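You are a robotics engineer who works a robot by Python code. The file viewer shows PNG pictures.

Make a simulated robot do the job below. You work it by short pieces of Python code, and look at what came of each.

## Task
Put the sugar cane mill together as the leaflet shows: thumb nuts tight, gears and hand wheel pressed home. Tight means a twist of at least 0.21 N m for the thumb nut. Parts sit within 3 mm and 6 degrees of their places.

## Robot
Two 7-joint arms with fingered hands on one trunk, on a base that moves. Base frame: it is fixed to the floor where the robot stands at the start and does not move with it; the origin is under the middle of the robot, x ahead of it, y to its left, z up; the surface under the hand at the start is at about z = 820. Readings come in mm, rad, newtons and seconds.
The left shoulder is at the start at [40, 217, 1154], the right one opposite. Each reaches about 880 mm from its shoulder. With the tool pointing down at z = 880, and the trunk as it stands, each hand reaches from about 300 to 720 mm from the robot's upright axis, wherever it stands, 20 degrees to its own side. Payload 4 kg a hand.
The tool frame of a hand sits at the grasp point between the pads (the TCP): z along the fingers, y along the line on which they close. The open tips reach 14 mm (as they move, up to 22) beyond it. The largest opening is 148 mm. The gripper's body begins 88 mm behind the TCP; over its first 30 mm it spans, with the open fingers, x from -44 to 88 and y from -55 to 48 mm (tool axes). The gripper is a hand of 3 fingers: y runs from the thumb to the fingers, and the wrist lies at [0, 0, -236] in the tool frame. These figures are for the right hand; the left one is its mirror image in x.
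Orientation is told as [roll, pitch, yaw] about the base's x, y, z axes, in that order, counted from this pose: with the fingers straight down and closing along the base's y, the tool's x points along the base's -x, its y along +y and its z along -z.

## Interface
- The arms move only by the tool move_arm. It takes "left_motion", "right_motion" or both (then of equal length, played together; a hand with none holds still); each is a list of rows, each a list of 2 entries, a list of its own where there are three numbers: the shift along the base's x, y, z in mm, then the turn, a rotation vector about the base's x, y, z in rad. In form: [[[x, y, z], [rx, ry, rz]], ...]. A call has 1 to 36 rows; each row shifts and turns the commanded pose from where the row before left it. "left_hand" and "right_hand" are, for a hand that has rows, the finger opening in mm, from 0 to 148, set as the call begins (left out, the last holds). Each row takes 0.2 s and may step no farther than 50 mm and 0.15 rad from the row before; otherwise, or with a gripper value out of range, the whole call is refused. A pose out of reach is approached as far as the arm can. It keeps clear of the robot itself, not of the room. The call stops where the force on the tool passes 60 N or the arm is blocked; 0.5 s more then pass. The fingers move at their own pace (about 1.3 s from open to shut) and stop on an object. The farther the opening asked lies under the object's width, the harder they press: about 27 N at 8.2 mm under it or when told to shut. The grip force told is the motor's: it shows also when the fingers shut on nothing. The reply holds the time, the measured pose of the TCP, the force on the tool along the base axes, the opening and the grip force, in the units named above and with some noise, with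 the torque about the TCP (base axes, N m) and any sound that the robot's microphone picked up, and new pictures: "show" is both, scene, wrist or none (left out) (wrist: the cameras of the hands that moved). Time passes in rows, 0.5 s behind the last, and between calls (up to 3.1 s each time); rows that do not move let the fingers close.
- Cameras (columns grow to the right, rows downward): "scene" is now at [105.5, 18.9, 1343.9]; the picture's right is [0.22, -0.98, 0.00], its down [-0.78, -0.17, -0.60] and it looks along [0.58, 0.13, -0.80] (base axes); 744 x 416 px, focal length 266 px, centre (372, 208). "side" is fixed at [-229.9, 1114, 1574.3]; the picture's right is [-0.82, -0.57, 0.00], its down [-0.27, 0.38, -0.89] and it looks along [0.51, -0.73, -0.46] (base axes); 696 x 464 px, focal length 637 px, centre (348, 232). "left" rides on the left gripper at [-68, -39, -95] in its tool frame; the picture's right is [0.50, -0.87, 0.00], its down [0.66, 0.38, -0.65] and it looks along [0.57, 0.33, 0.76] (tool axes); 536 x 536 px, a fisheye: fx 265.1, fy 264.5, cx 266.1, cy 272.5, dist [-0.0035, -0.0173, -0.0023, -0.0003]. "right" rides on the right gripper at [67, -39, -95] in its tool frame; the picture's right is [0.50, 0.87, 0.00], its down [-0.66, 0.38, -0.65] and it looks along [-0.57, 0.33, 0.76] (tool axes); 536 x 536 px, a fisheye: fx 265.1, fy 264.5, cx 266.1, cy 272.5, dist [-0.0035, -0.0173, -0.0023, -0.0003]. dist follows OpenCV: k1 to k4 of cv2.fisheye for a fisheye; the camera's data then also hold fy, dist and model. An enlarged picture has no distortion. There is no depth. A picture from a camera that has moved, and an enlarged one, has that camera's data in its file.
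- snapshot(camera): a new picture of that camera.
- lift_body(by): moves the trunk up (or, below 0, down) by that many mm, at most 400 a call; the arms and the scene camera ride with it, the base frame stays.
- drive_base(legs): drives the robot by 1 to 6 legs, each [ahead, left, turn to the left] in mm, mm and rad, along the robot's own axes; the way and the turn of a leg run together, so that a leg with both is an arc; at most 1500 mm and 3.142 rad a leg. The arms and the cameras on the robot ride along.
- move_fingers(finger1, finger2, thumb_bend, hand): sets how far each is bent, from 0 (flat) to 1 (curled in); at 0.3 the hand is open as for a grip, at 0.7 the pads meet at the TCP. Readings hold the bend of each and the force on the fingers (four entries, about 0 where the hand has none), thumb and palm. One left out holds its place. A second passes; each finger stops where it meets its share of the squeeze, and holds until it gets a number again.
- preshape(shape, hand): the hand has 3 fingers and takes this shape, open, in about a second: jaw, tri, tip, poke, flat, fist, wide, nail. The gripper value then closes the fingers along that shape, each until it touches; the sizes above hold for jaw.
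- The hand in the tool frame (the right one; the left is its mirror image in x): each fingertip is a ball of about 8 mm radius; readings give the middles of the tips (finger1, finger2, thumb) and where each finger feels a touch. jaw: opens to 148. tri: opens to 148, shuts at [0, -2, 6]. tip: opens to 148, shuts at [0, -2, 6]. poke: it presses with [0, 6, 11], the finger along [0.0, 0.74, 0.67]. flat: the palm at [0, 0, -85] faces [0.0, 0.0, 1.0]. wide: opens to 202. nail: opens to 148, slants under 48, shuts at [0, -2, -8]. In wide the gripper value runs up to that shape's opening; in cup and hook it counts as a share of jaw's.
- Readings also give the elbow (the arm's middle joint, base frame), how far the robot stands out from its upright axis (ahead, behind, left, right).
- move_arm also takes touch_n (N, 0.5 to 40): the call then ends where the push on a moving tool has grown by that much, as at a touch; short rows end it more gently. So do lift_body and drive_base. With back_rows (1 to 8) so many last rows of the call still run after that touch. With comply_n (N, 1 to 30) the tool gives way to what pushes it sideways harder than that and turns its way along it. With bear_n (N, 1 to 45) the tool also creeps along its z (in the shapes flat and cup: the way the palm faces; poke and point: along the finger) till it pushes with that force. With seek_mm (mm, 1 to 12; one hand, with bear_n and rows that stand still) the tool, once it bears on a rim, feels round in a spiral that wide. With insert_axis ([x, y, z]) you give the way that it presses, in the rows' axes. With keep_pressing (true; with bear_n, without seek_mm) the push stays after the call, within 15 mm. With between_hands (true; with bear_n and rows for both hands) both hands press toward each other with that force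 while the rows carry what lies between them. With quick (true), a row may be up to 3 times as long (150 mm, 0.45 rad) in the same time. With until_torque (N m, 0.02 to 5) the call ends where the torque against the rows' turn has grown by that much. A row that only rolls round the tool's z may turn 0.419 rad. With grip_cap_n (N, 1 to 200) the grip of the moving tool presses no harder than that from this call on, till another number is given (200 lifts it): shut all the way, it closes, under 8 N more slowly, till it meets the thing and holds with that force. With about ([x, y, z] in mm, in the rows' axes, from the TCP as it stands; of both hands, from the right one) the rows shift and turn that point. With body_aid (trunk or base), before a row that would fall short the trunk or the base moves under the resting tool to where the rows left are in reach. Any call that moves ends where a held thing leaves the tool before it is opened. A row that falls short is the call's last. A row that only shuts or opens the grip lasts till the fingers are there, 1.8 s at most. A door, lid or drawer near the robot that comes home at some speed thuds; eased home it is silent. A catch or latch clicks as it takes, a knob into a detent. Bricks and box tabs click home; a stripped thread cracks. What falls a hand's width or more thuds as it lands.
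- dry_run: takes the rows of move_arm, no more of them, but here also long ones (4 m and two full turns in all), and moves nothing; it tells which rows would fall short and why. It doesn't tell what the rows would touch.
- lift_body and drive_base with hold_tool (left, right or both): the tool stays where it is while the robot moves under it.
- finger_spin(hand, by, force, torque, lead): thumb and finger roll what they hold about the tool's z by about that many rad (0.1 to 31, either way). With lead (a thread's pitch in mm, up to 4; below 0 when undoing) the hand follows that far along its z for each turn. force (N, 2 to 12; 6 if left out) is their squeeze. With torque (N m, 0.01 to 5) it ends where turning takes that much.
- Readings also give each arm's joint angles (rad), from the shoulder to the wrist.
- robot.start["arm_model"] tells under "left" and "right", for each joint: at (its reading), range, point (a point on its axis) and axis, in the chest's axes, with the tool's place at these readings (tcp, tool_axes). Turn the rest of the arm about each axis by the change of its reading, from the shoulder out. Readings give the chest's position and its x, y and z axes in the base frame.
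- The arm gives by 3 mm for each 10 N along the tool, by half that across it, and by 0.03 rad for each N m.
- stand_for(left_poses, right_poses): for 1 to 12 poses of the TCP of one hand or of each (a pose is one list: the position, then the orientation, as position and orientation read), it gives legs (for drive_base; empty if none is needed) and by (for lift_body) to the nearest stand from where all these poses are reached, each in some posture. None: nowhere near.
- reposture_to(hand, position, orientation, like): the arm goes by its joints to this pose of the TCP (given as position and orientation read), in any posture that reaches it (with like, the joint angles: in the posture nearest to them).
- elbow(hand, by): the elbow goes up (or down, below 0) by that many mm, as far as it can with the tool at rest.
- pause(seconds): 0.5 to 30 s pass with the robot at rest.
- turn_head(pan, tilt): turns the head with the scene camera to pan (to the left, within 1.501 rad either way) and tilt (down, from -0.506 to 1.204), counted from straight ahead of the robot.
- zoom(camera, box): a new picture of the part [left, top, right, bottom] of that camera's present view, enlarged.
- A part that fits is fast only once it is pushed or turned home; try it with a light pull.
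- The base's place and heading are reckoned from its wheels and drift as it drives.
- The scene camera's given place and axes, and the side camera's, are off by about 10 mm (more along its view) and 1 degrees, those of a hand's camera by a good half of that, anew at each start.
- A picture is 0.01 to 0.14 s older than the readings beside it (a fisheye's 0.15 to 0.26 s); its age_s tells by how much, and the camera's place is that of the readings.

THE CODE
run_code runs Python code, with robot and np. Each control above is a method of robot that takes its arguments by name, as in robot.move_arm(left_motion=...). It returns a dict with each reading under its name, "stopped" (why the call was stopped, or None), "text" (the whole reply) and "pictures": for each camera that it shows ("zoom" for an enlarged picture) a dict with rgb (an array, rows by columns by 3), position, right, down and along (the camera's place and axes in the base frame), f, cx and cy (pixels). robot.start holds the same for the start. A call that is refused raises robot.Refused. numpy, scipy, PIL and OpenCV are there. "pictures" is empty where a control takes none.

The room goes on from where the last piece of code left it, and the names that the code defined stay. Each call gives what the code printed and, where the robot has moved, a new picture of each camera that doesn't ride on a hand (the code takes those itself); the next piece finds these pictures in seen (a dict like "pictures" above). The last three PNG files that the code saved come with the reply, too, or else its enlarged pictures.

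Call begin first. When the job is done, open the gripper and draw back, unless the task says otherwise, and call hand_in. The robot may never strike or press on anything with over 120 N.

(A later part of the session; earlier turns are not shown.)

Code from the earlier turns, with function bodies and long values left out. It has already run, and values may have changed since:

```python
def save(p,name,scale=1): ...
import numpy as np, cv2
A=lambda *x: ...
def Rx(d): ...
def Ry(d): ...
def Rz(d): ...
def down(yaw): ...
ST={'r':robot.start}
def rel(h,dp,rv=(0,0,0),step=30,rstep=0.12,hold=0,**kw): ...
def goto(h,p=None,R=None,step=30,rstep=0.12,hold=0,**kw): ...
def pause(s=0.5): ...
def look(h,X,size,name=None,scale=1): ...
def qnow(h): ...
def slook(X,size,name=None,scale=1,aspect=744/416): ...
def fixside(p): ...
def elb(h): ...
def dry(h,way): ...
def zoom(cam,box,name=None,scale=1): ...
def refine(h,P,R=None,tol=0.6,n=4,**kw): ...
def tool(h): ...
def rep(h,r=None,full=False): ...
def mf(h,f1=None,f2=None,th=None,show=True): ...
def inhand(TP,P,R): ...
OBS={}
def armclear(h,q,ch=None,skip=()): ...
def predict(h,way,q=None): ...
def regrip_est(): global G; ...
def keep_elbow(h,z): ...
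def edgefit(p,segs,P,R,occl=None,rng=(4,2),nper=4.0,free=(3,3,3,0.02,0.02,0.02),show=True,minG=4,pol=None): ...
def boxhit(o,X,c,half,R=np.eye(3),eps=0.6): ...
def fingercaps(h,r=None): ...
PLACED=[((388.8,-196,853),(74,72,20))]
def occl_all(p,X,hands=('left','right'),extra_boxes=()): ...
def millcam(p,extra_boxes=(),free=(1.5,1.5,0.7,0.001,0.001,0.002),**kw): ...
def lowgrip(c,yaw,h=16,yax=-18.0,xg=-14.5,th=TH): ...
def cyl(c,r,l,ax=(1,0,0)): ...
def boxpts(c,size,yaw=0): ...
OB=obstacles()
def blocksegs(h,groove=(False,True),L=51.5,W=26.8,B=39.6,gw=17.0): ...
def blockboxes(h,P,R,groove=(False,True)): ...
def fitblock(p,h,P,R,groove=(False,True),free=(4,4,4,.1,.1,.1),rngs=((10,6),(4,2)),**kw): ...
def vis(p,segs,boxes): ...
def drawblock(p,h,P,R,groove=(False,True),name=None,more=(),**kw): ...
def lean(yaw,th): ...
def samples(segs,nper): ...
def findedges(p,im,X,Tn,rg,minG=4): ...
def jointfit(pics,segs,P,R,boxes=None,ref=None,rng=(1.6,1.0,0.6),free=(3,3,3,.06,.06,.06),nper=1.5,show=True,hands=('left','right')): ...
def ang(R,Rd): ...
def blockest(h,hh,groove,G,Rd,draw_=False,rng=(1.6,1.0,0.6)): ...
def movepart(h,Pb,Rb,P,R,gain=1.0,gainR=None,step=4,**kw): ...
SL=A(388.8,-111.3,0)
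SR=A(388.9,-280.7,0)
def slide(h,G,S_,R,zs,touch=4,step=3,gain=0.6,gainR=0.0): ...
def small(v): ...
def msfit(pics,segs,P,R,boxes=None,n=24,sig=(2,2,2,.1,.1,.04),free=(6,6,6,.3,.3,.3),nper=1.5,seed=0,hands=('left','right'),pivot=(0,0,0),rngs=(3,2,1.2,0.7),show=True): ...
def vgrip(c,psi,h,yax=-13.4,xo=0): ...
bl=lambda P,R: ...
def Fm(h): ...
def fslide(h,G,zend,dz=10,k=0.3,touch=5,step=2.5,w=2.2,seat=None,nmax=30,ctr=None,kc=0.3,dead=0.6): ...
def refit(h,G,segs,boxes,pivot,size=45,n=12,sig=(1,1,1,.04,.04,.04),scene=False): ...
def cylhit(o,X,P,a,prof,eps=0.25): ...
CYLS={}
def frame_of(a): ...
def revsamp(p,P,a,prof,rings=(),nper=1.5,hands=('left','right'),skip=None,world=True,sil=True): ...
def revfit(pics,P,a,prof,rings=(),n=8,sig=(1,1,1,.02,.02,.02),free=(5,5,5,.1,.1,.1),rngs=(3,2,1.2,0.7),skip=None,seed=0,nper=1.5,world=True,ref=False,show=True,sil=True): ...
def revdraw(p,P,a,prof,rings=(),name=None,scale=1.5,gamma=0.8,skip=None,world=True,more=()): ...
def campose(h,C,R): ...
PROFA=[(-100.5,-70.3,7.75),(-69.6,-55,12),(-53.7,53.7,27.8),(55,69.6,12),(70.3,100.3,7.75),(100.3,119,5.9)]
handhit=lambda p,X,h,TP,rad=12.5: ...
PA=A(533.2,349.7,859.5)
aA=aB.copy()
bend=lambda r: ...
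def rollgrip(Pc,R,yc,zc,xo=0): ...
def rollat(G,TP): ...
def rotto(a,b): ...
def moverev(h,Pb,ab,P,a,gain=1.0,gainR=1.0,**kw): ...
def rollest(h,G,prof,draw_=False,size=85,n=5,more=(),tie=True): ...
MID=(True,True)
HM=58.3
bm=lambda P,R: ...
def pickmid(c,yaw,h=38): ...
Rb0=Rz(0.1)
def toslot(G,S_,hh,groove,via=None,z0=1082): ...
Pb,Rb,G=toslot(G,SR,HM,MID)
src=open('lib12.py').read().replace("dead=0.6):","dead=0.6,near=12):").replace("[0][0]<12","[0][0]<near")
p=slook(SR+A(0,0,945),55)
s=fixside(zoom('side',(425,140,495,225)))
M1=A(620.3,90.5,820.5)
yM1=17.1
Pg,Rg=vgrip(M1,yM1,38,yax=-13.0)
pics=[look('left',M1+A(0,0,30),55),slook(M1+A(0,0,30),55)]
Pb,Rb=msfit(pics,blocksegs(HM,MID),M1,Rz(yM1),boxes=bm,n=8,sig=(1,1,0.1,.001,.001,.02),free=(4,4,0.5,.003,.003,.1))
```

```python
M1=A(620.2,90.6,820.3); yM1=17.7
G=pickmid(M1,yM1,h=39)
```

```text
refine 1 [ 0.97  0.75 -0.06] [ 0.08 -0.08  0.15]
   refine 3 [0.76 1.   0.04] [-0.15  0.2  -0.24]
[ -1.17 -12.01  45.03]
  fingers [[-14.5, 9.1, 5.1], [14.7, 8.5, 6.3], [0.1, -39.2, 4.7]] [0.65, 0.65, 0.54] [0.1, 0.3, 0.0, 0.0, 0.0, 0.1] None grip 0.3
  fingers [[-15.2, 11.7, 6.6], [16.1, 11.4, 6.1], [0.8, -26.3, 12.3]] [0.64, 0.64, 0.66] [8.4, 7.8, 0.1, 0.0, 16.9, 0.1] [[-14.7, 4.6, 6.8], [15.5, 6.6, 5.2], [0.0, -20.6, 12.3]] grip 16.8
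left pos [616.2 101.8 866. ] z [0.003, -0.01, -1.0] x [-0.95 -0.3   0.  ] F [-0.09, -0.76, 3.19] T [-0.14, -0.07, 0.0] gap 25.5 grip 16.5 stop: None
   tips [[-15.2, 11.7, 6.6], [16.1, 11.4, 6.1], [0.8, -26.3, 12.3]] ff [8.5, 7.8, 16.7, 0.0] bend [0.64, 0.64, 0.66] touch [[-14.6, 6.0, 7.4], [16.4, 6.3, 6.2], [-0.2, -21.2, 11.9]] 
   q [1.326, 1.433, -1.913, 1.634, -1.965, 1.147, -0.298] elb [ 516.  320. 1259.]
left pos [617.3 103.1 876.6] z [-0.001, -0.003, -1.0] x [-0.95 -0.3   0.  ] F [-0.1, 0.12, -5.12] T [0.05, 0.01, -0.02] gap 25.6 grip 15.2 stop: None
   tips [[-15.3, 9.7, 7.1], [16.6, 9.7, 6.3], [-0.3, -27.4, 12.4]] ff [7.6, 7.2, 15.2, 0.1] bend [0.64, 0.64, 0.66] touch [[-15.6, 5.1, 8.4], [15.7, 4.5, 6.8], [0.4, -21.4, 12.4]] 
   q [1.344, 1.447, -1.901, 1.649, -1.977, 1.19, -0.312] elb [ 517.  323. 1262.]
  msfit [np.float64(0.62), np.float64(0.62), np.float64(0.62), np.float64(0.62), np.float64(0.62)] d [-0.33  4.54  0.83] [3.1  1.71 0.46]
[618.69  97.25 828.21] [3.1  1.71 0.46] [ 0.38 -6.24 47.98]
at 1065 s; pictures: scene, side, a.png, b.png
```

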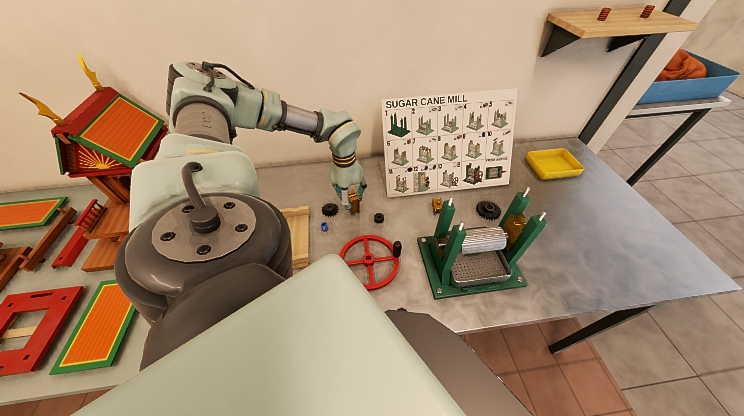

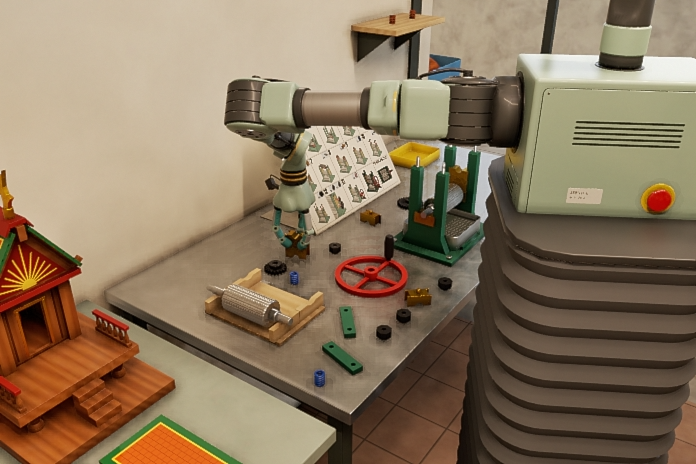

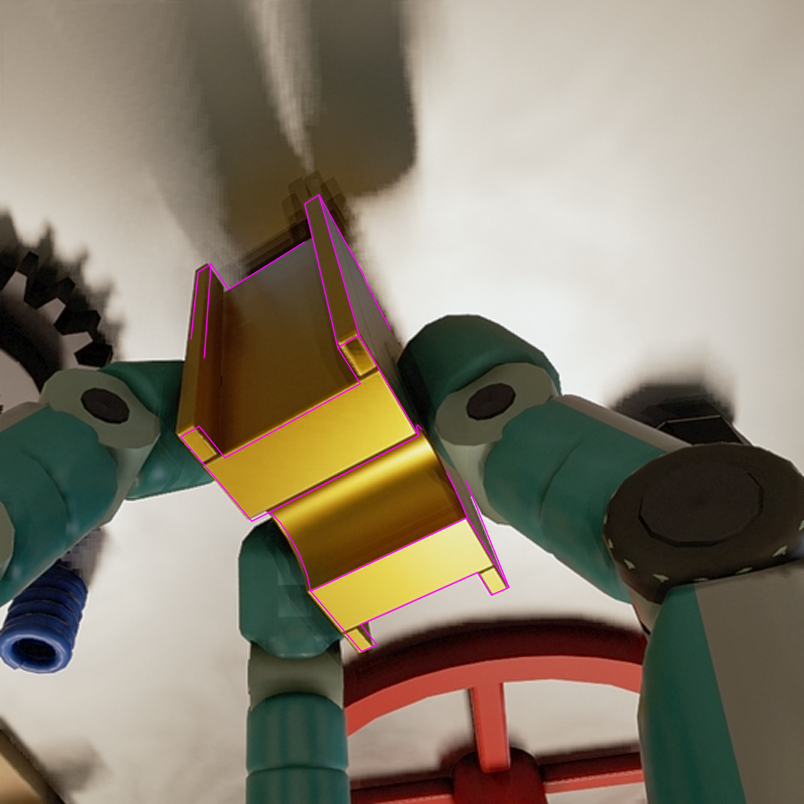

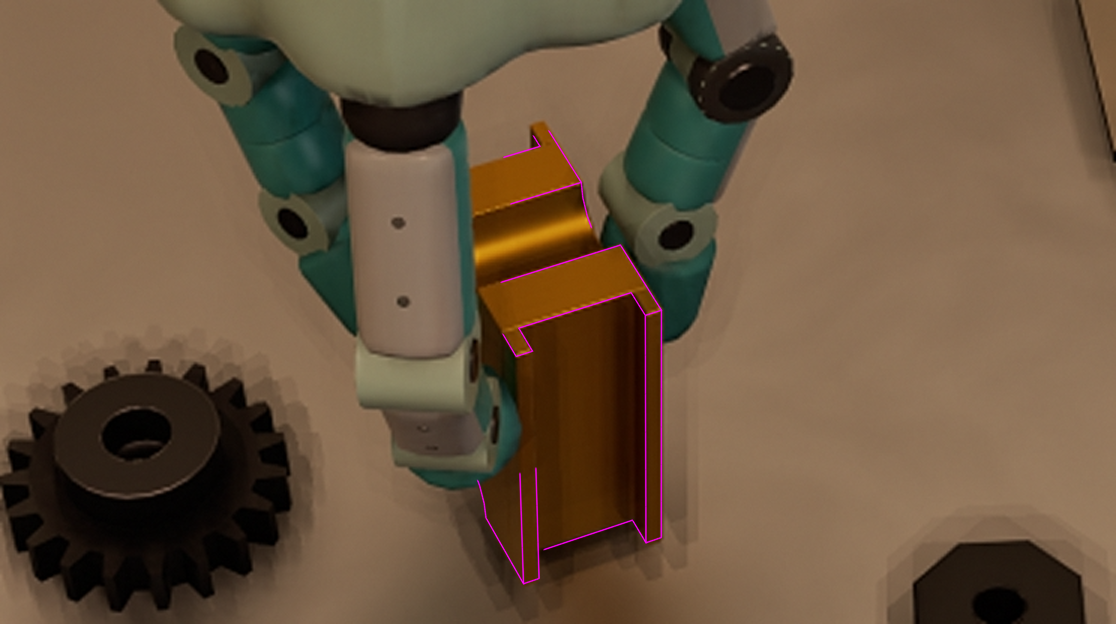

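```python
Pb,Rb,G=toslot(G,SL,HM,MID)
print(G[0])
```

```text
left pos [ 614.8  100.  1135.5] z [-0.001, -0.004, -1.0] x [-0.95 -0.3   0.  ] F [0.3, 0.0, -5.6] T [0.04, -0.03, 0.0] gap 26.2 grip 14.9 stop: None
   !! off [-0.03 -3.13  0.48] [ 0.06 -0.39 -0.19]
left pos [ 389.8 -100.5 1127.2] z [0.003, -0.065, -0.998] x [-1.    0.01 -0.  ] F [0.12, 0.09, -5.0] T [0.07, -0.02, -0.01] gap 25.8 grip 15.3 stop: None
[ 534.78  143.97 1288.6 ] [(155, 'palm', 'mill'), (158, 'cam', 'mill'), (207, 'wrist', 'mill')]
  msfit [np.float64(0.61), np.float64(0.61), np.float64(0.61), np.float64(0.61), np.float64(0.61)] d [ 0.59 -0.24 -0.27] [ 1.4   0.84 -0.17]
[ 389.69 -108.21 1079.6 ] [1.38 1.21 0.01] [ 0.38 -6.24 47.98] [ 0.31 -5.61 48.19]
  joint [ 389.1  -111.91 1060.4 ] d [-0.52  0.09  0.43] [ 0.11 -0.22 -0.24] cams {'left': [-1.1, 0.1, -0.0], 'scene': [0.5, -0.1, -0.7]} n [(339, 'P'), (161, 'M'), (256, 'P'), (160, 'M'), (216, 'P'), (135, 'M')]
  block [ 389.1  -111.91 1060.4 ] tilt [ 0.38 -0.6  -0.25]
  joint [ 388.86 -111.29 1039.25] d [-1.12 -0.03  0.6 ] [0.08 0.2  0.04] cams {'left': [-0.9, -0.0, 0.5], 'scene': [0.8, -0.3, -1.1]} n [(333, 'P'), (144, 'M'), (287, 'P'), (143, 'M'), (213, 'P'), (149, 'M')]
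  block [ 388.86 -111.29 1039.25] tilt [ 0.04  0.24 -0.21]
left pos [ 388.8 -101.3 1085.7] z [0.02, -0.09, -0.996] x [-1.    0.01 -0.02] F [-0.46, 0.31, -4.89] T [0.04, 0.0, -0.02] gap 25.8 grip 14.9 stop: None
[-0.27 -5.46 47.71]
at 1078 s; pictures: scene, side, a.png, b.png
```

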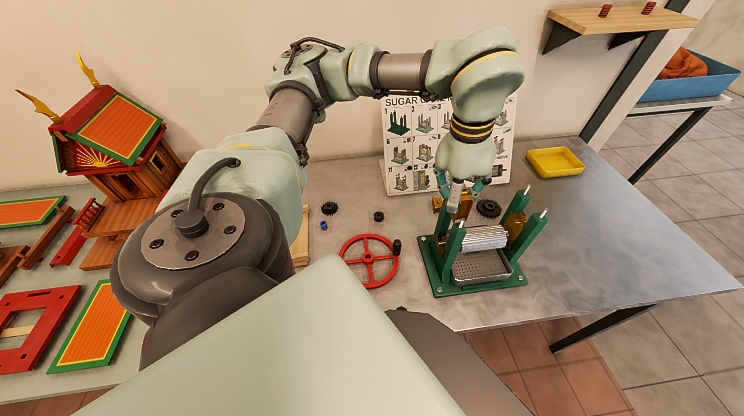

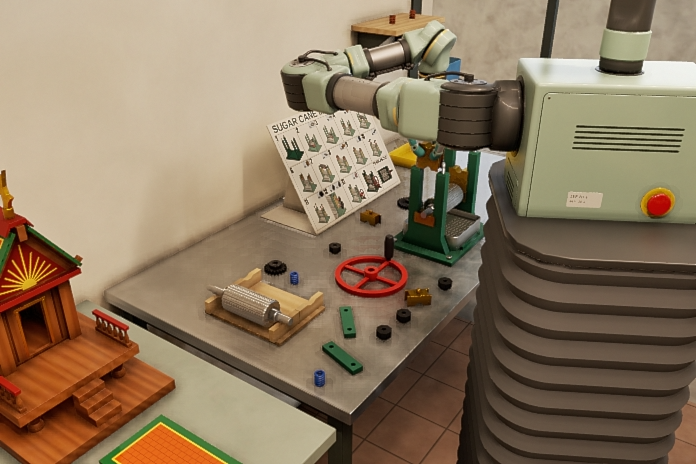

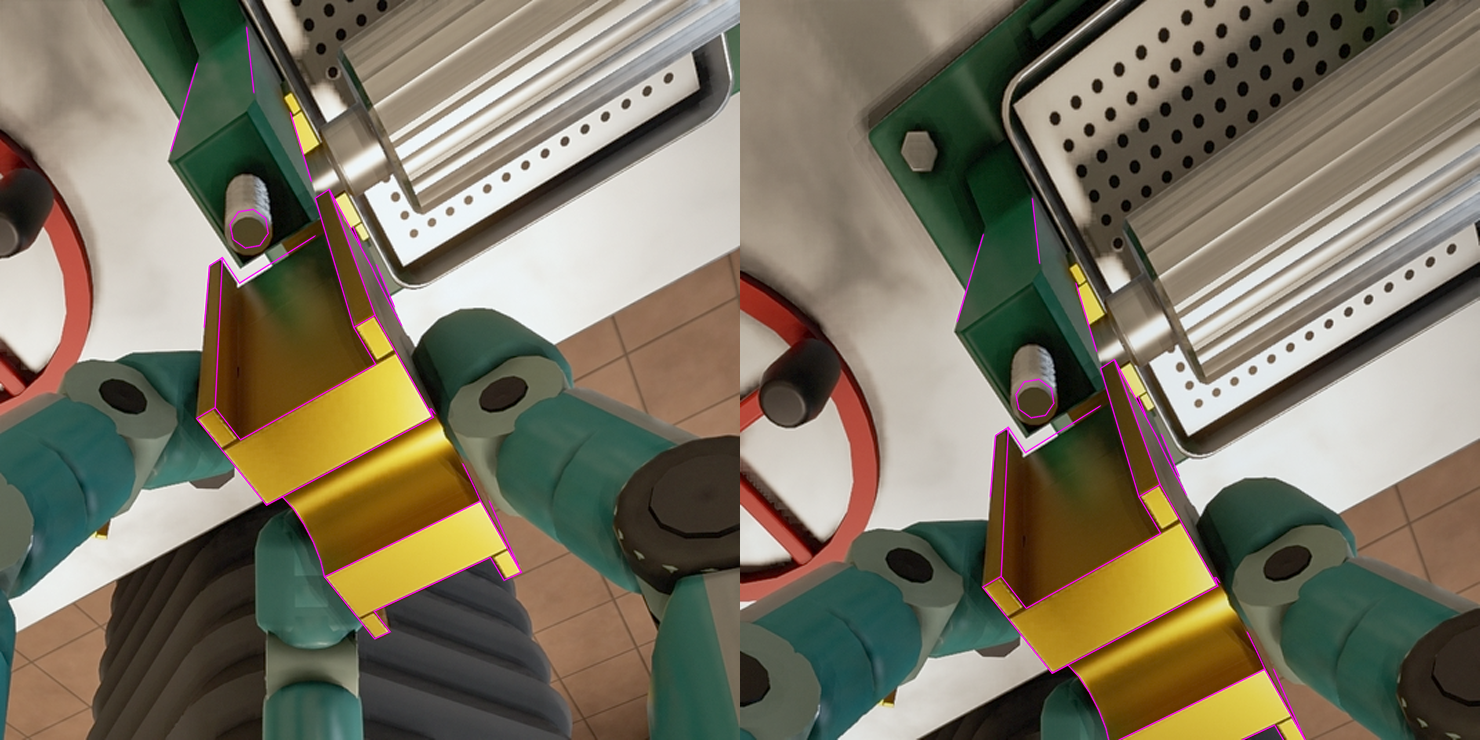

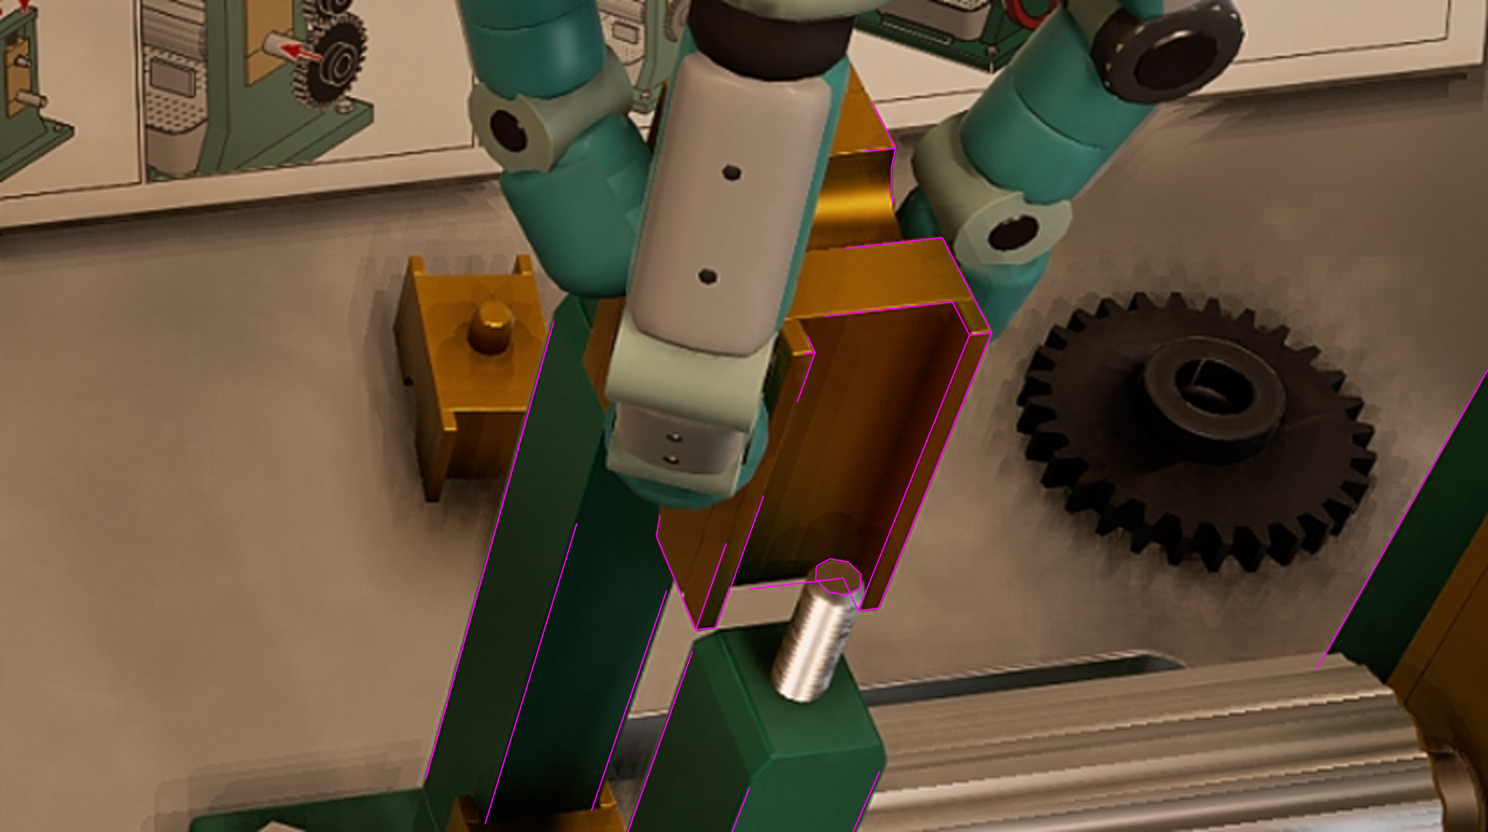

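```python
s_=fslide('left',G,1022,dz=4,step=2,touch=4); print(s_)
if s_=='end':
    s_=fslide('left',G,945,dz=11,step=2.5,touch=5,near=0); print(s_)
if s_=='end':
    rel('left',(0,0.6,0),step=1)
    s_=fslide('left',G,934,dz=4,step=2,touch=4,near=-20,seat=950); print(s_)
if s_=='end':
    s_=fslide('left',G,920,dz=1.8,step=1.8,touch=4,near=-20,seat=935); print(s_)
rep('left',full=True)
p=slook(SL+A(0,0,945),55); drawblock(p,HM,SL+A(0,0,925.4),Rb0,MID,'b.png',gamma=0.7,scale=1.5)
s=fixside(zoom('side',(395,150,465,235))); save(s,'c.png',1.5)
```

```text
fs [ 390.  -111.4 1034.2] F [-0.3  0.3 -5.2] T [0.06, 0.02, 0.01] ff [7.4, 7.6, 14.9] elb 1262.0 (110, 'palm', 'mill') 
  fs [ 389.4 -111.5 1030.4] F [-0.1  0.4 -4.6] T [0.07, -0.01, 0.01] ff [7.8, 7.5, 14.7] elb 1261.0 (107, 'palm', 'mill') 
  fs [ 389.9 -111.9 1026.9] F [-0.5 -0.1 -4.8] T [0.06, 0.03, -0.02] ff [7.4, 7.5, 14.9] elb 1259.0 (102, 'palm', 'mill') 
  fs [ 390.1 -111.6 1022.8] F [-1.   0.7 -4.4] T [0.07, 0.04, -0.05] ff [7.6, 7.8, 14.7] elb 1254.0 (98, 'palm', 'mill') 
  fs [ 390.6 -111.3 1021.1] F [-0.   1.2 -5.2] T [0.12, -0.03, -0.03] ff [7.6, 7.7, 14.6] elb 1254.0 (98, 'palm', 'mill') 
end
  fs [ 389.9 -111.4 1012. ] F [-0.   0.3 -5.3] T [0.06, -0.01, 0.01] ff [7.6, 7.5, 14.8] elb 1249.0 (87, 'palm', 'mill') 
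  fs [ 389.6 -111.6 1000.7] F [-0.3 -0.1 -5.2] T [0.08, 0.01, -0.01] ff [7.5, 7.5, 14.8] elb 1241.0 (76, 'palm', 'mill') 
  fs [ 389.5 -111.5  990.1] F [-2.2  1.5 -4.8] T [0.09, 0.02, -0.03] ff [8.0, 7.7, 14.3] elb 1238.0 (67, 'palm', 'mill') 
  fs [ 389.3 -111.3  977.9] F [-0.1  0.2 -5. ] T [0.06, 0.01, 0.02] ff [7.6, 7.7, 14.9] elb 1233.0 (55, 'palm', 'mill') 
  fs [ 389.  -111.7  966.8] F [-0.3  1.  -4.4] T [0.04, 0.01, 0.01] ff [7.9, 7.8, 14.6] elb 1225.0 (46, 'palm', 'mill') 
  fs [ 388.5 -110.7  955.4] F [-0.  -0.1 -4.9] T [0.04, 0.02, -0.03] ff [7.5, 7.4, 15.0] elb 1219.0 (35, 'cam', 'mill') 
  fs [ 388.6 -111.3  945.5] F [ 0.2  0.2 -5.3] T [0.06, -0.05, -0.01] ff [7.5, 7.7, 14.8] elb 1214.0 (26, 'cam', 'mill') 
end
  fs [ 389.  -111.2  943.2] F [-0.1  0.1 -5.2] T [0.11, -0.02, -0.01] ff [7.4, 7.6, 15.2] elb 1211.0 (23, 'cam', 'mill') 
  fs [ 388.5 -111.   937.7] F [ 0.1 -0.7 -5.2] T [0.02, 0.01, 0.01] ff [7.4, 7.2, 15.4] elb 1211.0 (18, 'cam', 'mill') 
  fs [ 388.6 -110.8  934. ] F [ 0.7 -0.4 -4.9] T [0.03, -0.03, 0.02] ff [7.7, 7.3, 15.2] elb 1206.0 (14, 'cam', 'mill') 
end
  fs [ 389.2 -111.6  932.5] F [-0.  -0.  -5.1] T [0.05, 0.0, -0.01] ff [7.5, 7.5, 15.2] elb 1206.0 (13, 'cam', 'mill') 
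  fs [ 390.  -110.3  930.4] F [ 0.1 -0.8 -5.2] T [0.01, -0.01, -0.01] ff [7.4, 7.2, 15.6] elb 1205.0 (11, 'cam', 'mill') 
  fs [ 389.  -110.6  927.7] F [ 0.2 -0.8 -5.2] T [0.03, 0.01, -0.02] ff [7.5, 7.5, 15.3] elb 1207.0 (8, 'cam', 'mill') 
  fs [ 389.4 -111.1  926.7] F [ 0.2  0.4 -4. ] T [0.06, -0.02, 0.0] ff [7.7, 7.6, 15.2] elb 1204.0 (8, 'cam', 'mill') 
  fs [ 389.8 -111.4  925.9] F [ 0.2 -0.5 -2.4] T [-0.01, -0.02, -0.02] ff [7.7, 7.8, 15.6] elb 1207.0 (6, 'cam', 'mill') 
  fs [ 389.  -111.1  925.6] F [ 1.8 -0.1  2. ] T [-0.04, -0.03, 0.0] ff [8.1, 8.2, 15.8] elb 1207.0 (7, 'cam', 'mill') 
seat
left pos [ 386.8 -100.9  972.8] z [0.019, -0.096, -0.995] x [-1.    0.01 -0.02] F [1.8, -0.07, 1.99] T [-0.04, -0.03, 0.0] gap 25.9 grip 16.7 stop: None
   tips [[-15.2, 9.6, 7.1], [16.6, 9.7, 6.3], [-0.3, -27.4, 12.4]] ff [8.1, 8.2, 15.8, 0.0] bend [0.64, 0.64, 0.66] touch [[-15.8, 4.6, 8.7], [16.0, 3.8, 8.1], [0.0, -21.8, 11.4]] 
   q [1.199, 0.983, -1.347, 2.189, -2.468, 1.883, 0.045] elb [ 525.  165. 1207.]
at 1111 s; pictures: scene, side, b.png, c.png
```

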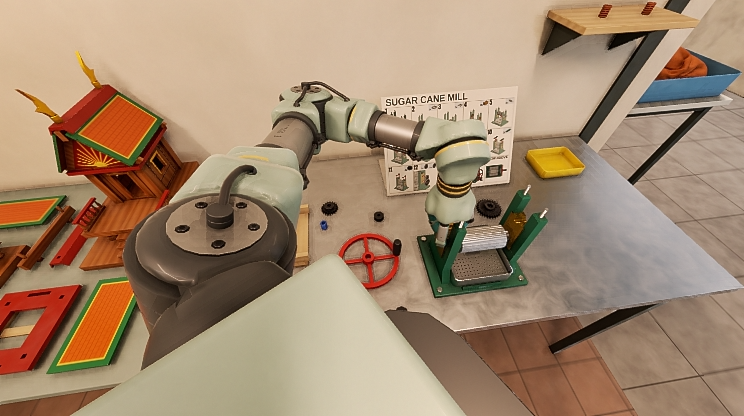

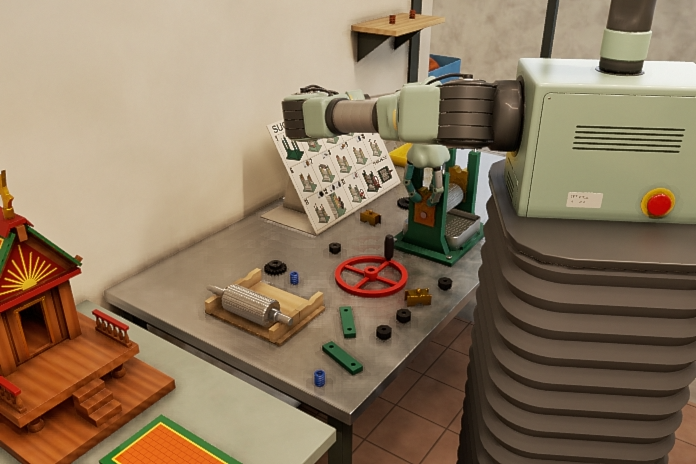

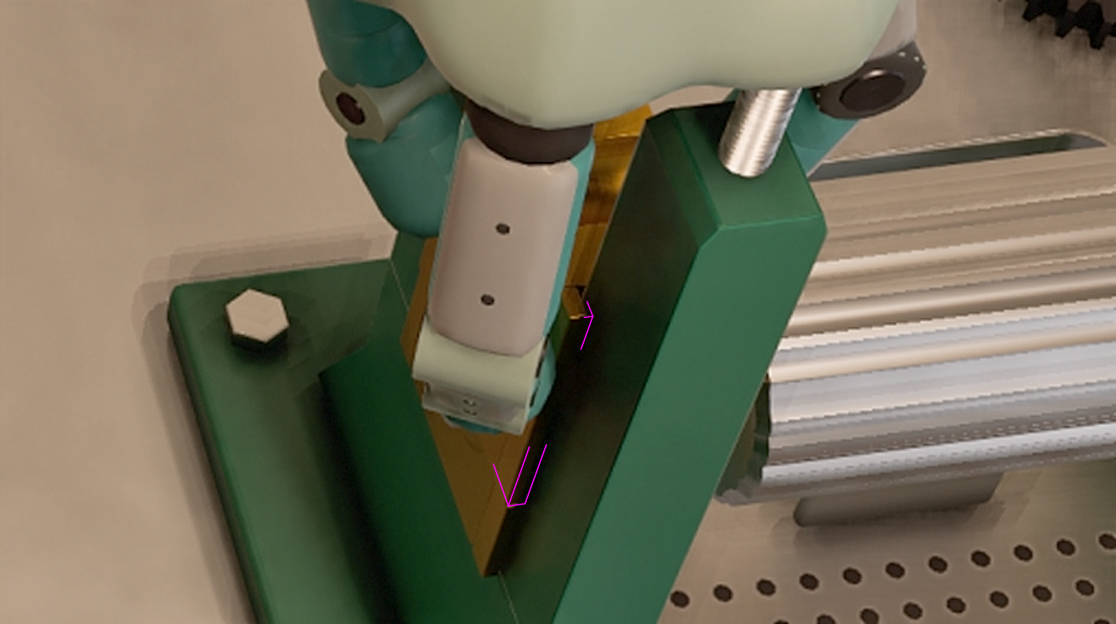

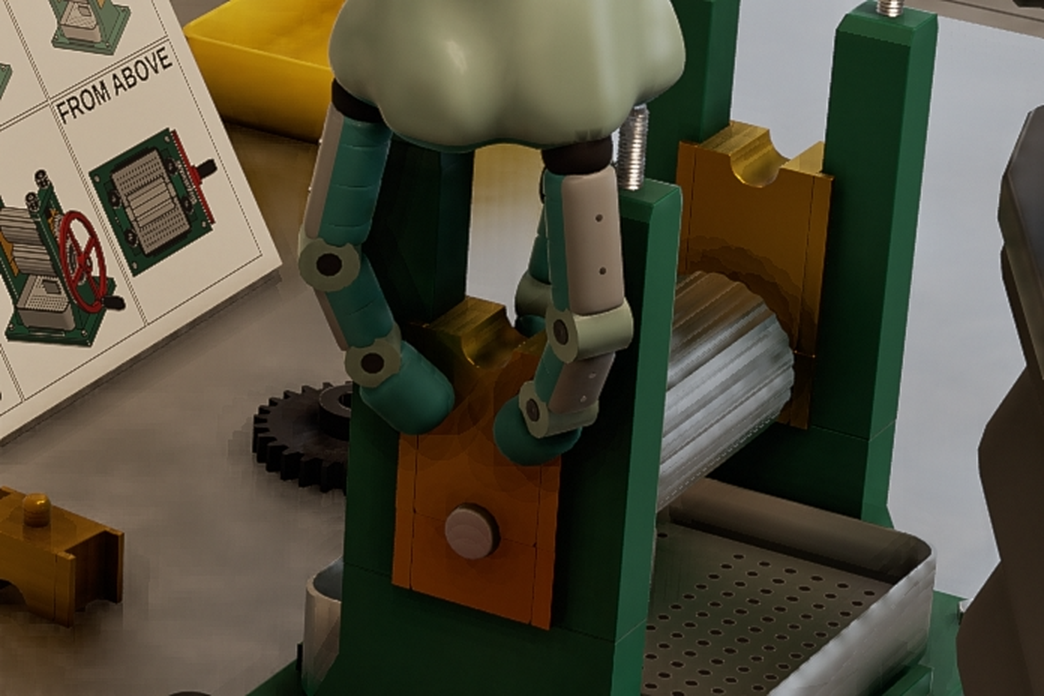

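```python
mf('left',0.6,0.6,0.49); pause(); rep('left')
r=rel('left',(0,1,30),step=5,touch_n=3); r=rel('left',(0,0,60),step=10,touch_n=4); rep('left')
rel('left',(0,0,55),step=20); pause()
pics=[look('left',SL+A(0,0,965),50),slook(SL+A(0,0,955),55)]
Pb,Rb=msfit(pics,blocksegs(HM,MID),SL+A(0,0,925.4),Rb0,boxes=bm,n=6,sig=(.5,.5,.5,.01,.01,.01),rngs=(1.5,1,.7)); print(Pb,ang(Rb,Rb0))
drawblock(pics[1],HM,Pb,Rb,MID,'c.png',gamma=0.7,scale=1.2)
PLACED.append(((Pb[0],Pb[1],950),(25.7,13.4,25)))
for k in('mid1','mid2','rollB'): OB.pop(k,None); OBS.pop(k,None)
Rg=Rz(0.95)@Rx(8)@down(180)
Pg=rollgrip(PA+1*aA,Rg,-16,4)
way=[(A(500,0,1100),down(50)),(A(560,170,1040),down(120)),(Pg-Rg[:,2]*110,Rg),(Pg-Rg[:,2]*35,Rg),(Pg-Rg[:,2]*-12,Rg)]
predict('left',way); dry('left',way)
for P_,R_ in way[:3]:
    r=goto('left',P_,R_,step=30); print(elb('left'),qnow('left'))
mf('left',bend(48),bend(48),bend(56))
goto('left',Pg-Rg[:,2]*35,Rg,step=15); refine('left',Pg-Rg[:,2]*33,Rg,n=2)
p=look('left',PA,100); P2,a2=revfit([p],PA,aA,PROFA,skip='A',n=6,rngs=(2,1.5,1,0.7),sig=(.7,.7,.7,.005,.005,.005),free=(2,2,2,.003,.003,.01))
revdraw(p,P2,a2,PROFA,name='a.png',scale=1.6,skip='A'); print(elb('left'),qnow('left'))
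```

```text
fingers [[-22.5, 14.0, 6.7], [23.4, 14.5, 5.4], [-0.2, -47.4, 6.0]] [0.59, 0.6, 0.49] [0.0, 0.1, 0.2, 0.0, 0.0, 0.0] None grip 0.0
left pos [ 387.3 -100.6  971. ] z [0.019, -0.095, -0.995] x [-1.    0.01 -0.02] F [0.39, -0.13, 0.12] T [-0.02, -0.01, 0.02] gap 50.1 grip 0.1 stop: None
left pos [ 386.7 -101.2 1060.1] z [0.019, -0.095, -0.995] x [-1.    0.01 -0.02] F [-0.4, -0.1, 0.6] T [-0.03, 0.01, -0.01] gap 50.1 grip 0.0 stop: None
  msfit [np.float64(0.52), np.float64(0.51), np.float64(0.51), np.float64(0.51), np.float64(0.5)] d [ 0.99 -0.09 -2.19] [ 0.49  0.6  -0.07]
[ 389.79 -111.39  923.21] [ 0.49  0.6  -0.07]
   -> [ 500.    0. 1100.] q [ 1.44  1.31 -1.22  2.05 -2.29  2.23  0.3 ] elb [ 531.  271. 1275.] err 0.000 (139, 'palm', 'mill')
   -> [ 560.  170. 1040.] q [ 1.26  1.8  -1.35  2.06 -2.09  1.77  1.28] elb [ 459.  429. 1304.] err 0.000 (176, 'palm', 'mill')
   -> [535. 318. 970.] q [ 1.35  2.07 -1.75  2.1  -2.2   1.57  2.22] elb [ 388.  498. 1308.] err 0.000 (169, 'cam', 'rollA')
   -> [535. 328. 896.] q [ 1.44  2.   -2.05  2.   -2.23  1.33  2.34] elb [ 404.  488. 1284.] err 0.000 (95, 'cam', 'rollA')
   -> [534. 335. 849.] q [ 1.51  1.94 -2.26  1.91 -2.23  1.17  2.42] elb [ 418.  475. 1268.] err 0.000 (48, 'palm', 'rollA')
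dry: every row is in reach
   !! off [-2.8  -1.37 -0.1 ] [-0.18 -0.22 -0.03]
[ 531.48  274.45 1275.5 ] [ 1.45  1.32 -1.23  2.06 -2.29  2.24  0.29]
[ 458.19  435.08 1302.7 ] [ 1.3   1.81 -1.37  2.07 -2.1   1.79  1.27]
   !! off [2.94 0.96 0.76] [-0.08 -0.17 -0.01]
[ 385.58  501.11 1300.1 ] [ 1.4   2.08 -1.77  2.11 -2.23  1.62  2.21]
  fingers [[-42.7, 23.6, 6.1], [42.1, 23.8, 6.6], [0.1, -55.9, 5.8]] [0.48, 0.48, 0.45] [0.0, 0.0, 0.0, 0.1, 0.0, 0.0] None grip 0.2
   refine 1 [-0.05  0.23  0.06] [-0.13  0.05 -0.06]
  revfit [0.8, 0.79, 0.79, 0.79] P [533.09 350.24 858.92] a [0.9996, 0.0168, -0.0227] d [-0.11  0.54 -0.58] [-0.02  1.3   0.01]
[ 399.16  492.34 1277.2 ] [ 1.48  2.02 -2.06  2.01 -2.26  1.37  2.33]
at 1131 s; pictures: scene, side, c.png, a.png
```

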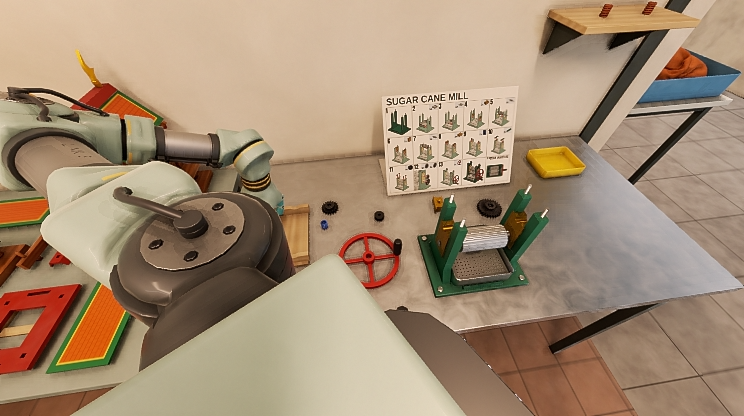

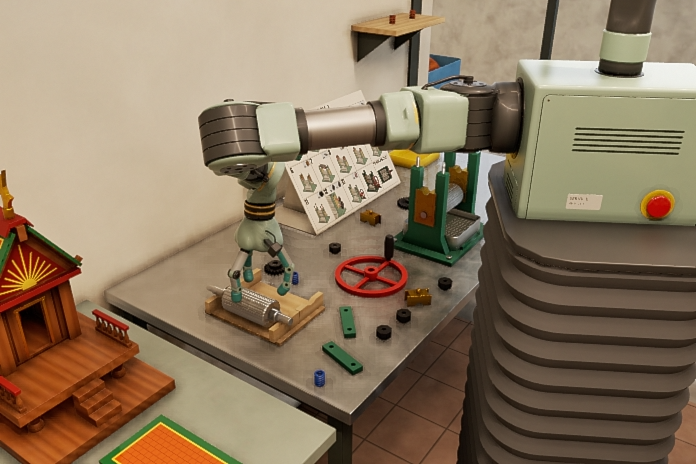

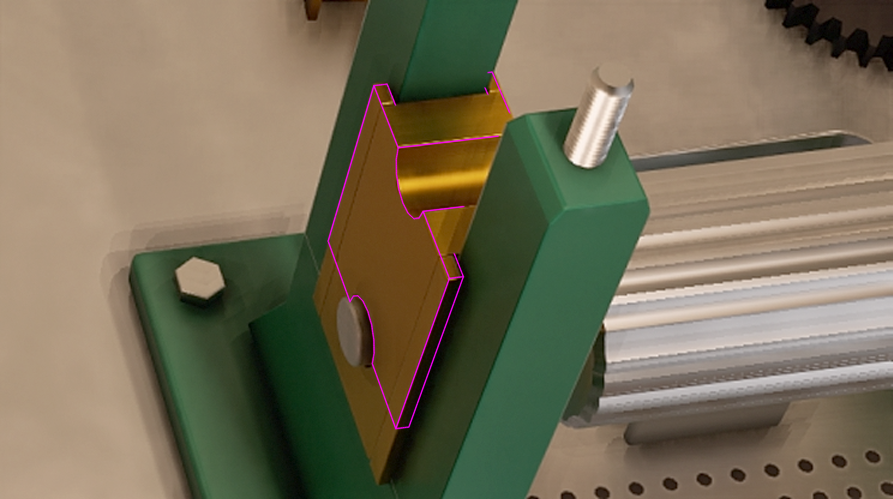

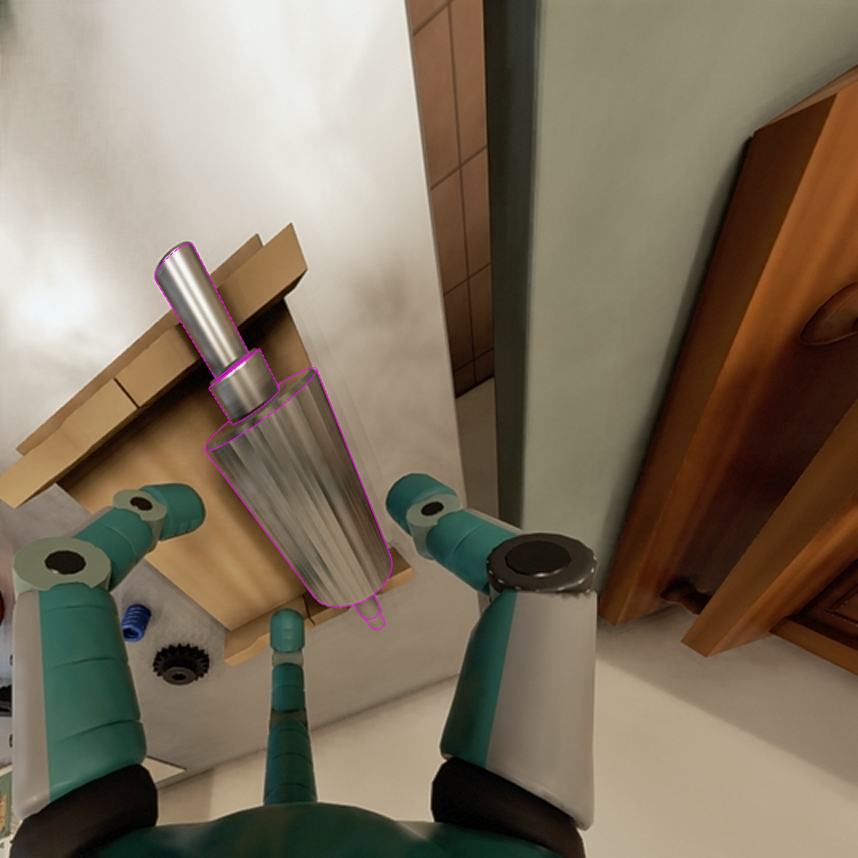

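```python
PA=A(533.1,350.0,859.3)
Pg=rollgrip(PA+1*aA,Rg,-16,-4); r=goto('left',Pg,Rg,step=4,touch_n=3); pause(); rep('left')
mf('left',bend(46),bend(46),bend(52))
Pg=rollgrip(PA+1*aA,Rg,-12,-8); r=goto('left',Pg,Rg,step=1.5,touch_n=3); pause(); rep('left',full=True)
print('axis in tool',inhand(tool('left'),PA,np.eye(3))[0])
mf('left',0.55,0.55,0.55); pause(); rep('left')
for i in range(3):
    r=rel('left',(0,0,3.5),step=1.5); pause(0.8); rep('left'); print(ST['r']['left_finger forces'],ST['r']['left_fingertips'])
rep('left',full=True)
p=look('left',PA,90); P2,a2=revfit([p],PA+A(0,0,6),aA,PROFA,skip='A',n=12,sig=(1,2,4,.02,.03,.02)); revdraw(p,P2,a2,PROFA,name='a.png',scale=1.6,skip='A')
print('axis in tool',inhand(p['tool'],P2,np.eye(3))[0],p['tool'][1].T@a2)
```

```text
left pos [535.6 332.6 853.2] z [-0.003, 0.142, -0.99] x [1.   0.02 0.  ] F [-0.27, -0.27, 0.23] T [0.03, 0.0, 0.03] gap 75.8 grip 0.0 stop: None
  fingers [[-41.0, 22.8, 6.6], [41.2, 22.6, 5.7], [0.0, -51.9, 5.9]] [0.49, 0.49, 0.46] [0.0, 0.0, 0.0, 0.0, 0.1, 0.1] None grip 0.1
left pos [532.1 340.8 849.2] z [-0.003, 0.142, -0.99] x [1.   0.02 0.  ] F [-0.1, -0.02, -0.03] T [-0.01, 0.05, -0.02] gap 71.2 grip 0.0 stop: None
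   tips [[-41.0, 22.8, 6.6], [41.2, 22.6, 5.7], [0.0, -51.9, 5.9]] ff [0.1, 0.0, 0.1, 0.1] bend [0.49, 0.49, 0.46] touch None 
   q [1.532, 1.984, -2.244, 1.936, -2.262, 1.218, 2.389] elb [ 408.  487. 1262.]
axis in tool [  0.68 -10.98  -8.43]
  fingers [[-29.3, 20.3, 6.8], [31.1, 20.2, 6.4], [-0.5, -38.3, 5.7]] [0.55, 0.55, 0.54] [9.6, 9.8, 0.0, 0.0, 20.2, 0.1] [[-31.8, 16.2, 1.2], [32.4, 15.9, 1.3], [-0.5, -36.1, -0.3]] grip 20.1
left pos [532.5 340.9 847.9] z [-0.003, 0.141, -0.99] x [1.   0.02 0.  ] F [-0.82, 2.08, -0.05] T [-0.02, -0.04, 0.04] gap 49.4 grip 21.7 stop: None
left pos [532.8 341.3 849.6] z [-0.003, 0.14, -0.99] x [ 1.    0.02 -0.  ] F [0.01, 0.44, -3.8] T [-0.06, 0.05, 0.0] gap 51.1 grip 14.6 stop: None
[7.7, 7.6, 0.0, 0.0, 15.0, 0.0] [[-29.9, 21.2, 8.3], [31.9, 21.4, 7.5], [-0.2, -38.9, 6.8]]
left pos [533.6 340.  852.1] z [-0.003, 0.135, -0.991] x [ 1.    0.02 -0.  ] F [-0.07, -0.36, -10.42] T [-0.08, 0.02, -0.04] gap 52.0 grip 18.4 stop: None
[9.1, 10.2, 0.1, 0.0, 17.0, 0.0] [[-32.9, 18.4, 6.4], [30.7, 19.5, 5.9], [-0.4, -41.3, 6.2]]
left pos [533.9 340.2 859.2] z [-0.003, 0.135, -0.991] x [ 1.    0.02 -0.  ] F [0.05, -0.09, -10.28] T [-0.13, 0.04, 0.0] gap 52.0 grip 18.4 stop: None
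[9.1, 10.1, 0.0, 0.0, 17.0, 0.0] [[-32.9, 18.4, 6.4], [30.7, 19.5, 5.9], [-0.4, -41.3, 6.2]]
left pos [533.9 340.2 859.2] z [-0.003, 0.135, -0.991] x [ 1.    0.02 -0.  ] F [0.05, -0.09, -10.28] T [-0.13, 0.04, 0.0] gap 52.0 grip 18.4 stop: None
   tips [[-32.9, 18.4, 6.4], [30.7, 19.5, 5.9], [-0.4, -41.3, 6.2]] ff [9.1, 10.1, 17.0, 0.0] bend [0.54, 0.55, 0.53] touch [[-34.7, 14.1, 2.2], [33.0, 15.4, 1.0], [-0.6, -37.7, -1.3]] 
   q [1.51, 2.002, -2.196, 1.957, -2.253, 1.244, 2.367] elb [ 402.  490. 1264.]
  revfit [0.65, 0.64, 0.63, 0.59] P [533.29 349.75 869.73] a [0.9998, -0.0028, -0.0188] d [ 0.19 -0.25  4.43] [-6.42  1.03 -1.05]
axis in tool [  0.23 -11.02  -9.47] [1.   0.02 0.01]
at 1146 s; pictures: scene, side, a.png
```

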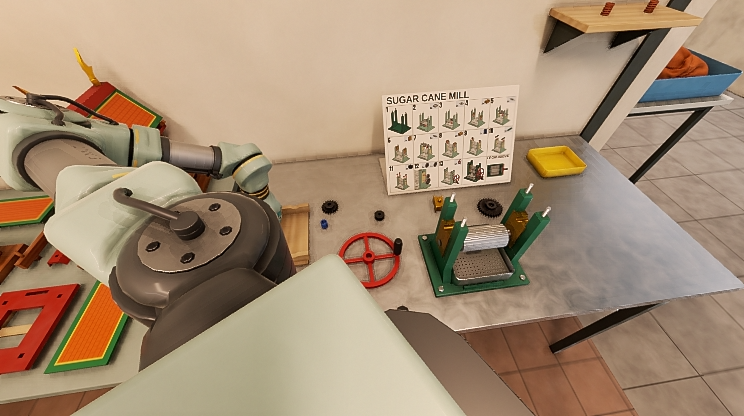

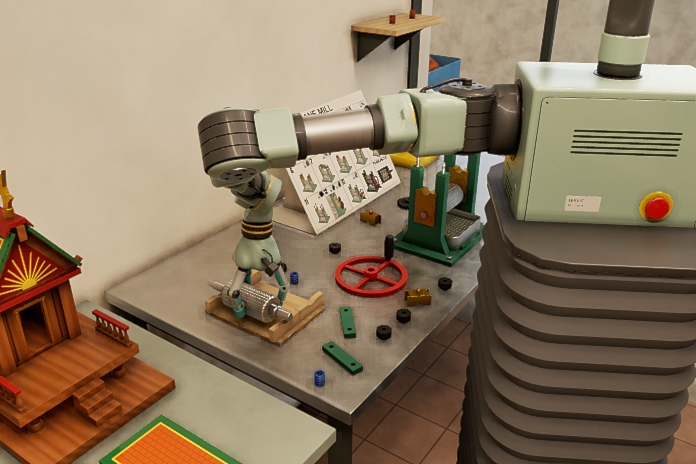

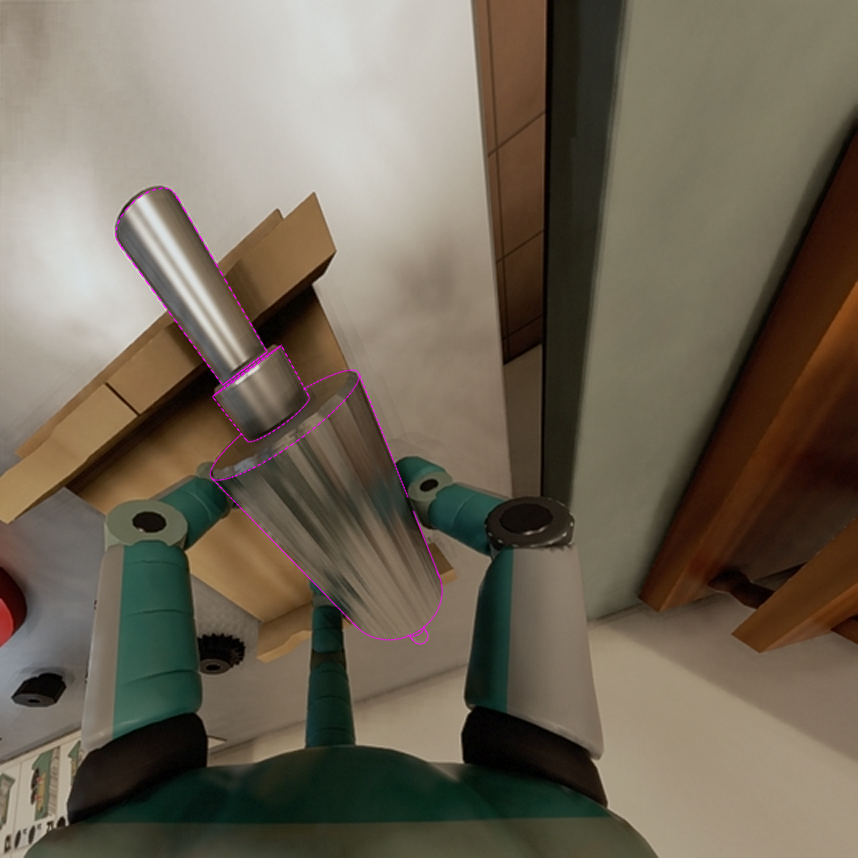

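```python
GR=(A(0.2,-11.0,-9.5),A(1,0.015,0.0))
del CYLS['A']; OB.pop('rollA',None)
rel('left',(0,0,60),step=8); rep('left')
Rm=Ry(24)@down(90)
way=[(A(540,270,1000),Rx(0)@down(180)),(A(520,100,1090),Rz(-40)@Rx(-12)@down(180)),(A(440,-80,1125),Rz(-80)@Rx(-20)@down(180)),(A(388.8,-196,1105)-Rm@GR[0],Rm)]
for P_,R_ in way:
    r=goto('left',P_,R_,step=12,rstep=0.06); rep('left')
    if r['stopped'] or ST['r']['left_grip_force']<12: break
pause(1); rep('left',full=True)
Pc,ac=rollat(GR,tool('left'))
pics=[look('left',Pc,90),slook(Pc+A(0,-10,-10),85)]
P2,a2=revfit(pics,Pc,ac,PROFA,n=8,sig=(1,1,1,.02,.02,.02))
revdraw(pics[0],P2,a2,PROFA,name='a.png',scale=1.5); revdraw(pics[1],P2,a2,PROFA,name='b.png',scale=2)
GR=(inhand(pics[0]['tool'],P2,np.eye(3))[0],pics[0]['tool'][1].T@a2); print(GR)
```

```text
left pos [532.7 338.2 919.5] z [-0.003, 0.135, -0.991] x [ 1.    0.02 -0.  ] F [-0.7, 0.3, -10.2] T [-0.1, 0.0, 0.0] gap 52.0 grip 18.4 stop: None
left pos [541.  271.3 999.8] z [0.003, 0.005, -1.0] x [ 1. -0.  0.] F [1.0, 0.1, -9.9] T [-0.13, 0.03, 0.0] gap 52.0 grip 18.6 stop: None
left pos [ 520.6   99.8 1091.8] z [-0.14, -0.164, -0.977] x [ 0.77 -0.64 -0.  ] F [0.2, 0.1, -10.4] T [-0.1, 0.12, -0.02] gap 53.2 grip 11.6 stop: None
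left pos [ 520.8   99.6 1091.8] z [-0.139, -0.162, -0.977] x [ 0.77 -0.64 -0.  ] F [0.17, -0.03, -10.25] T [-0.11, 0.1, 0.0] gap 52.2 grip 16.0 stop: None
   tips [[-31.0, 20.2, 5.6], [31.3, 22.1, 5.5], [0.8, -38.1, 6.4]] ff [7.2, 7.7, 17.2, 0.0] bend [0.54, 0.54, 0.55] touch [[-33.9, 16.9, 1.3], [32.6, 17.4, 2.9], [1.2, -34.7, 2.1]] 
   q [1.424, 1.723, -1.304, 2.077, -1.913, 1.843, 1.703] elb [ 477.  411. 1295.]
  revfit [0.59, 0.52, 0.48, 0.48] P [ 529.64  106.42 1096.63] a [0.7668, -0.6407, -0.0403] d [ 0.63 -2.89 -2.01] [1.56 1.79 1.09]
(array([ 2.54, -9.67, -7.15]), array([ 1.  , -0.01,  0.04]))
at 1155 s; pictures: scene, side, a.png, b.png
```

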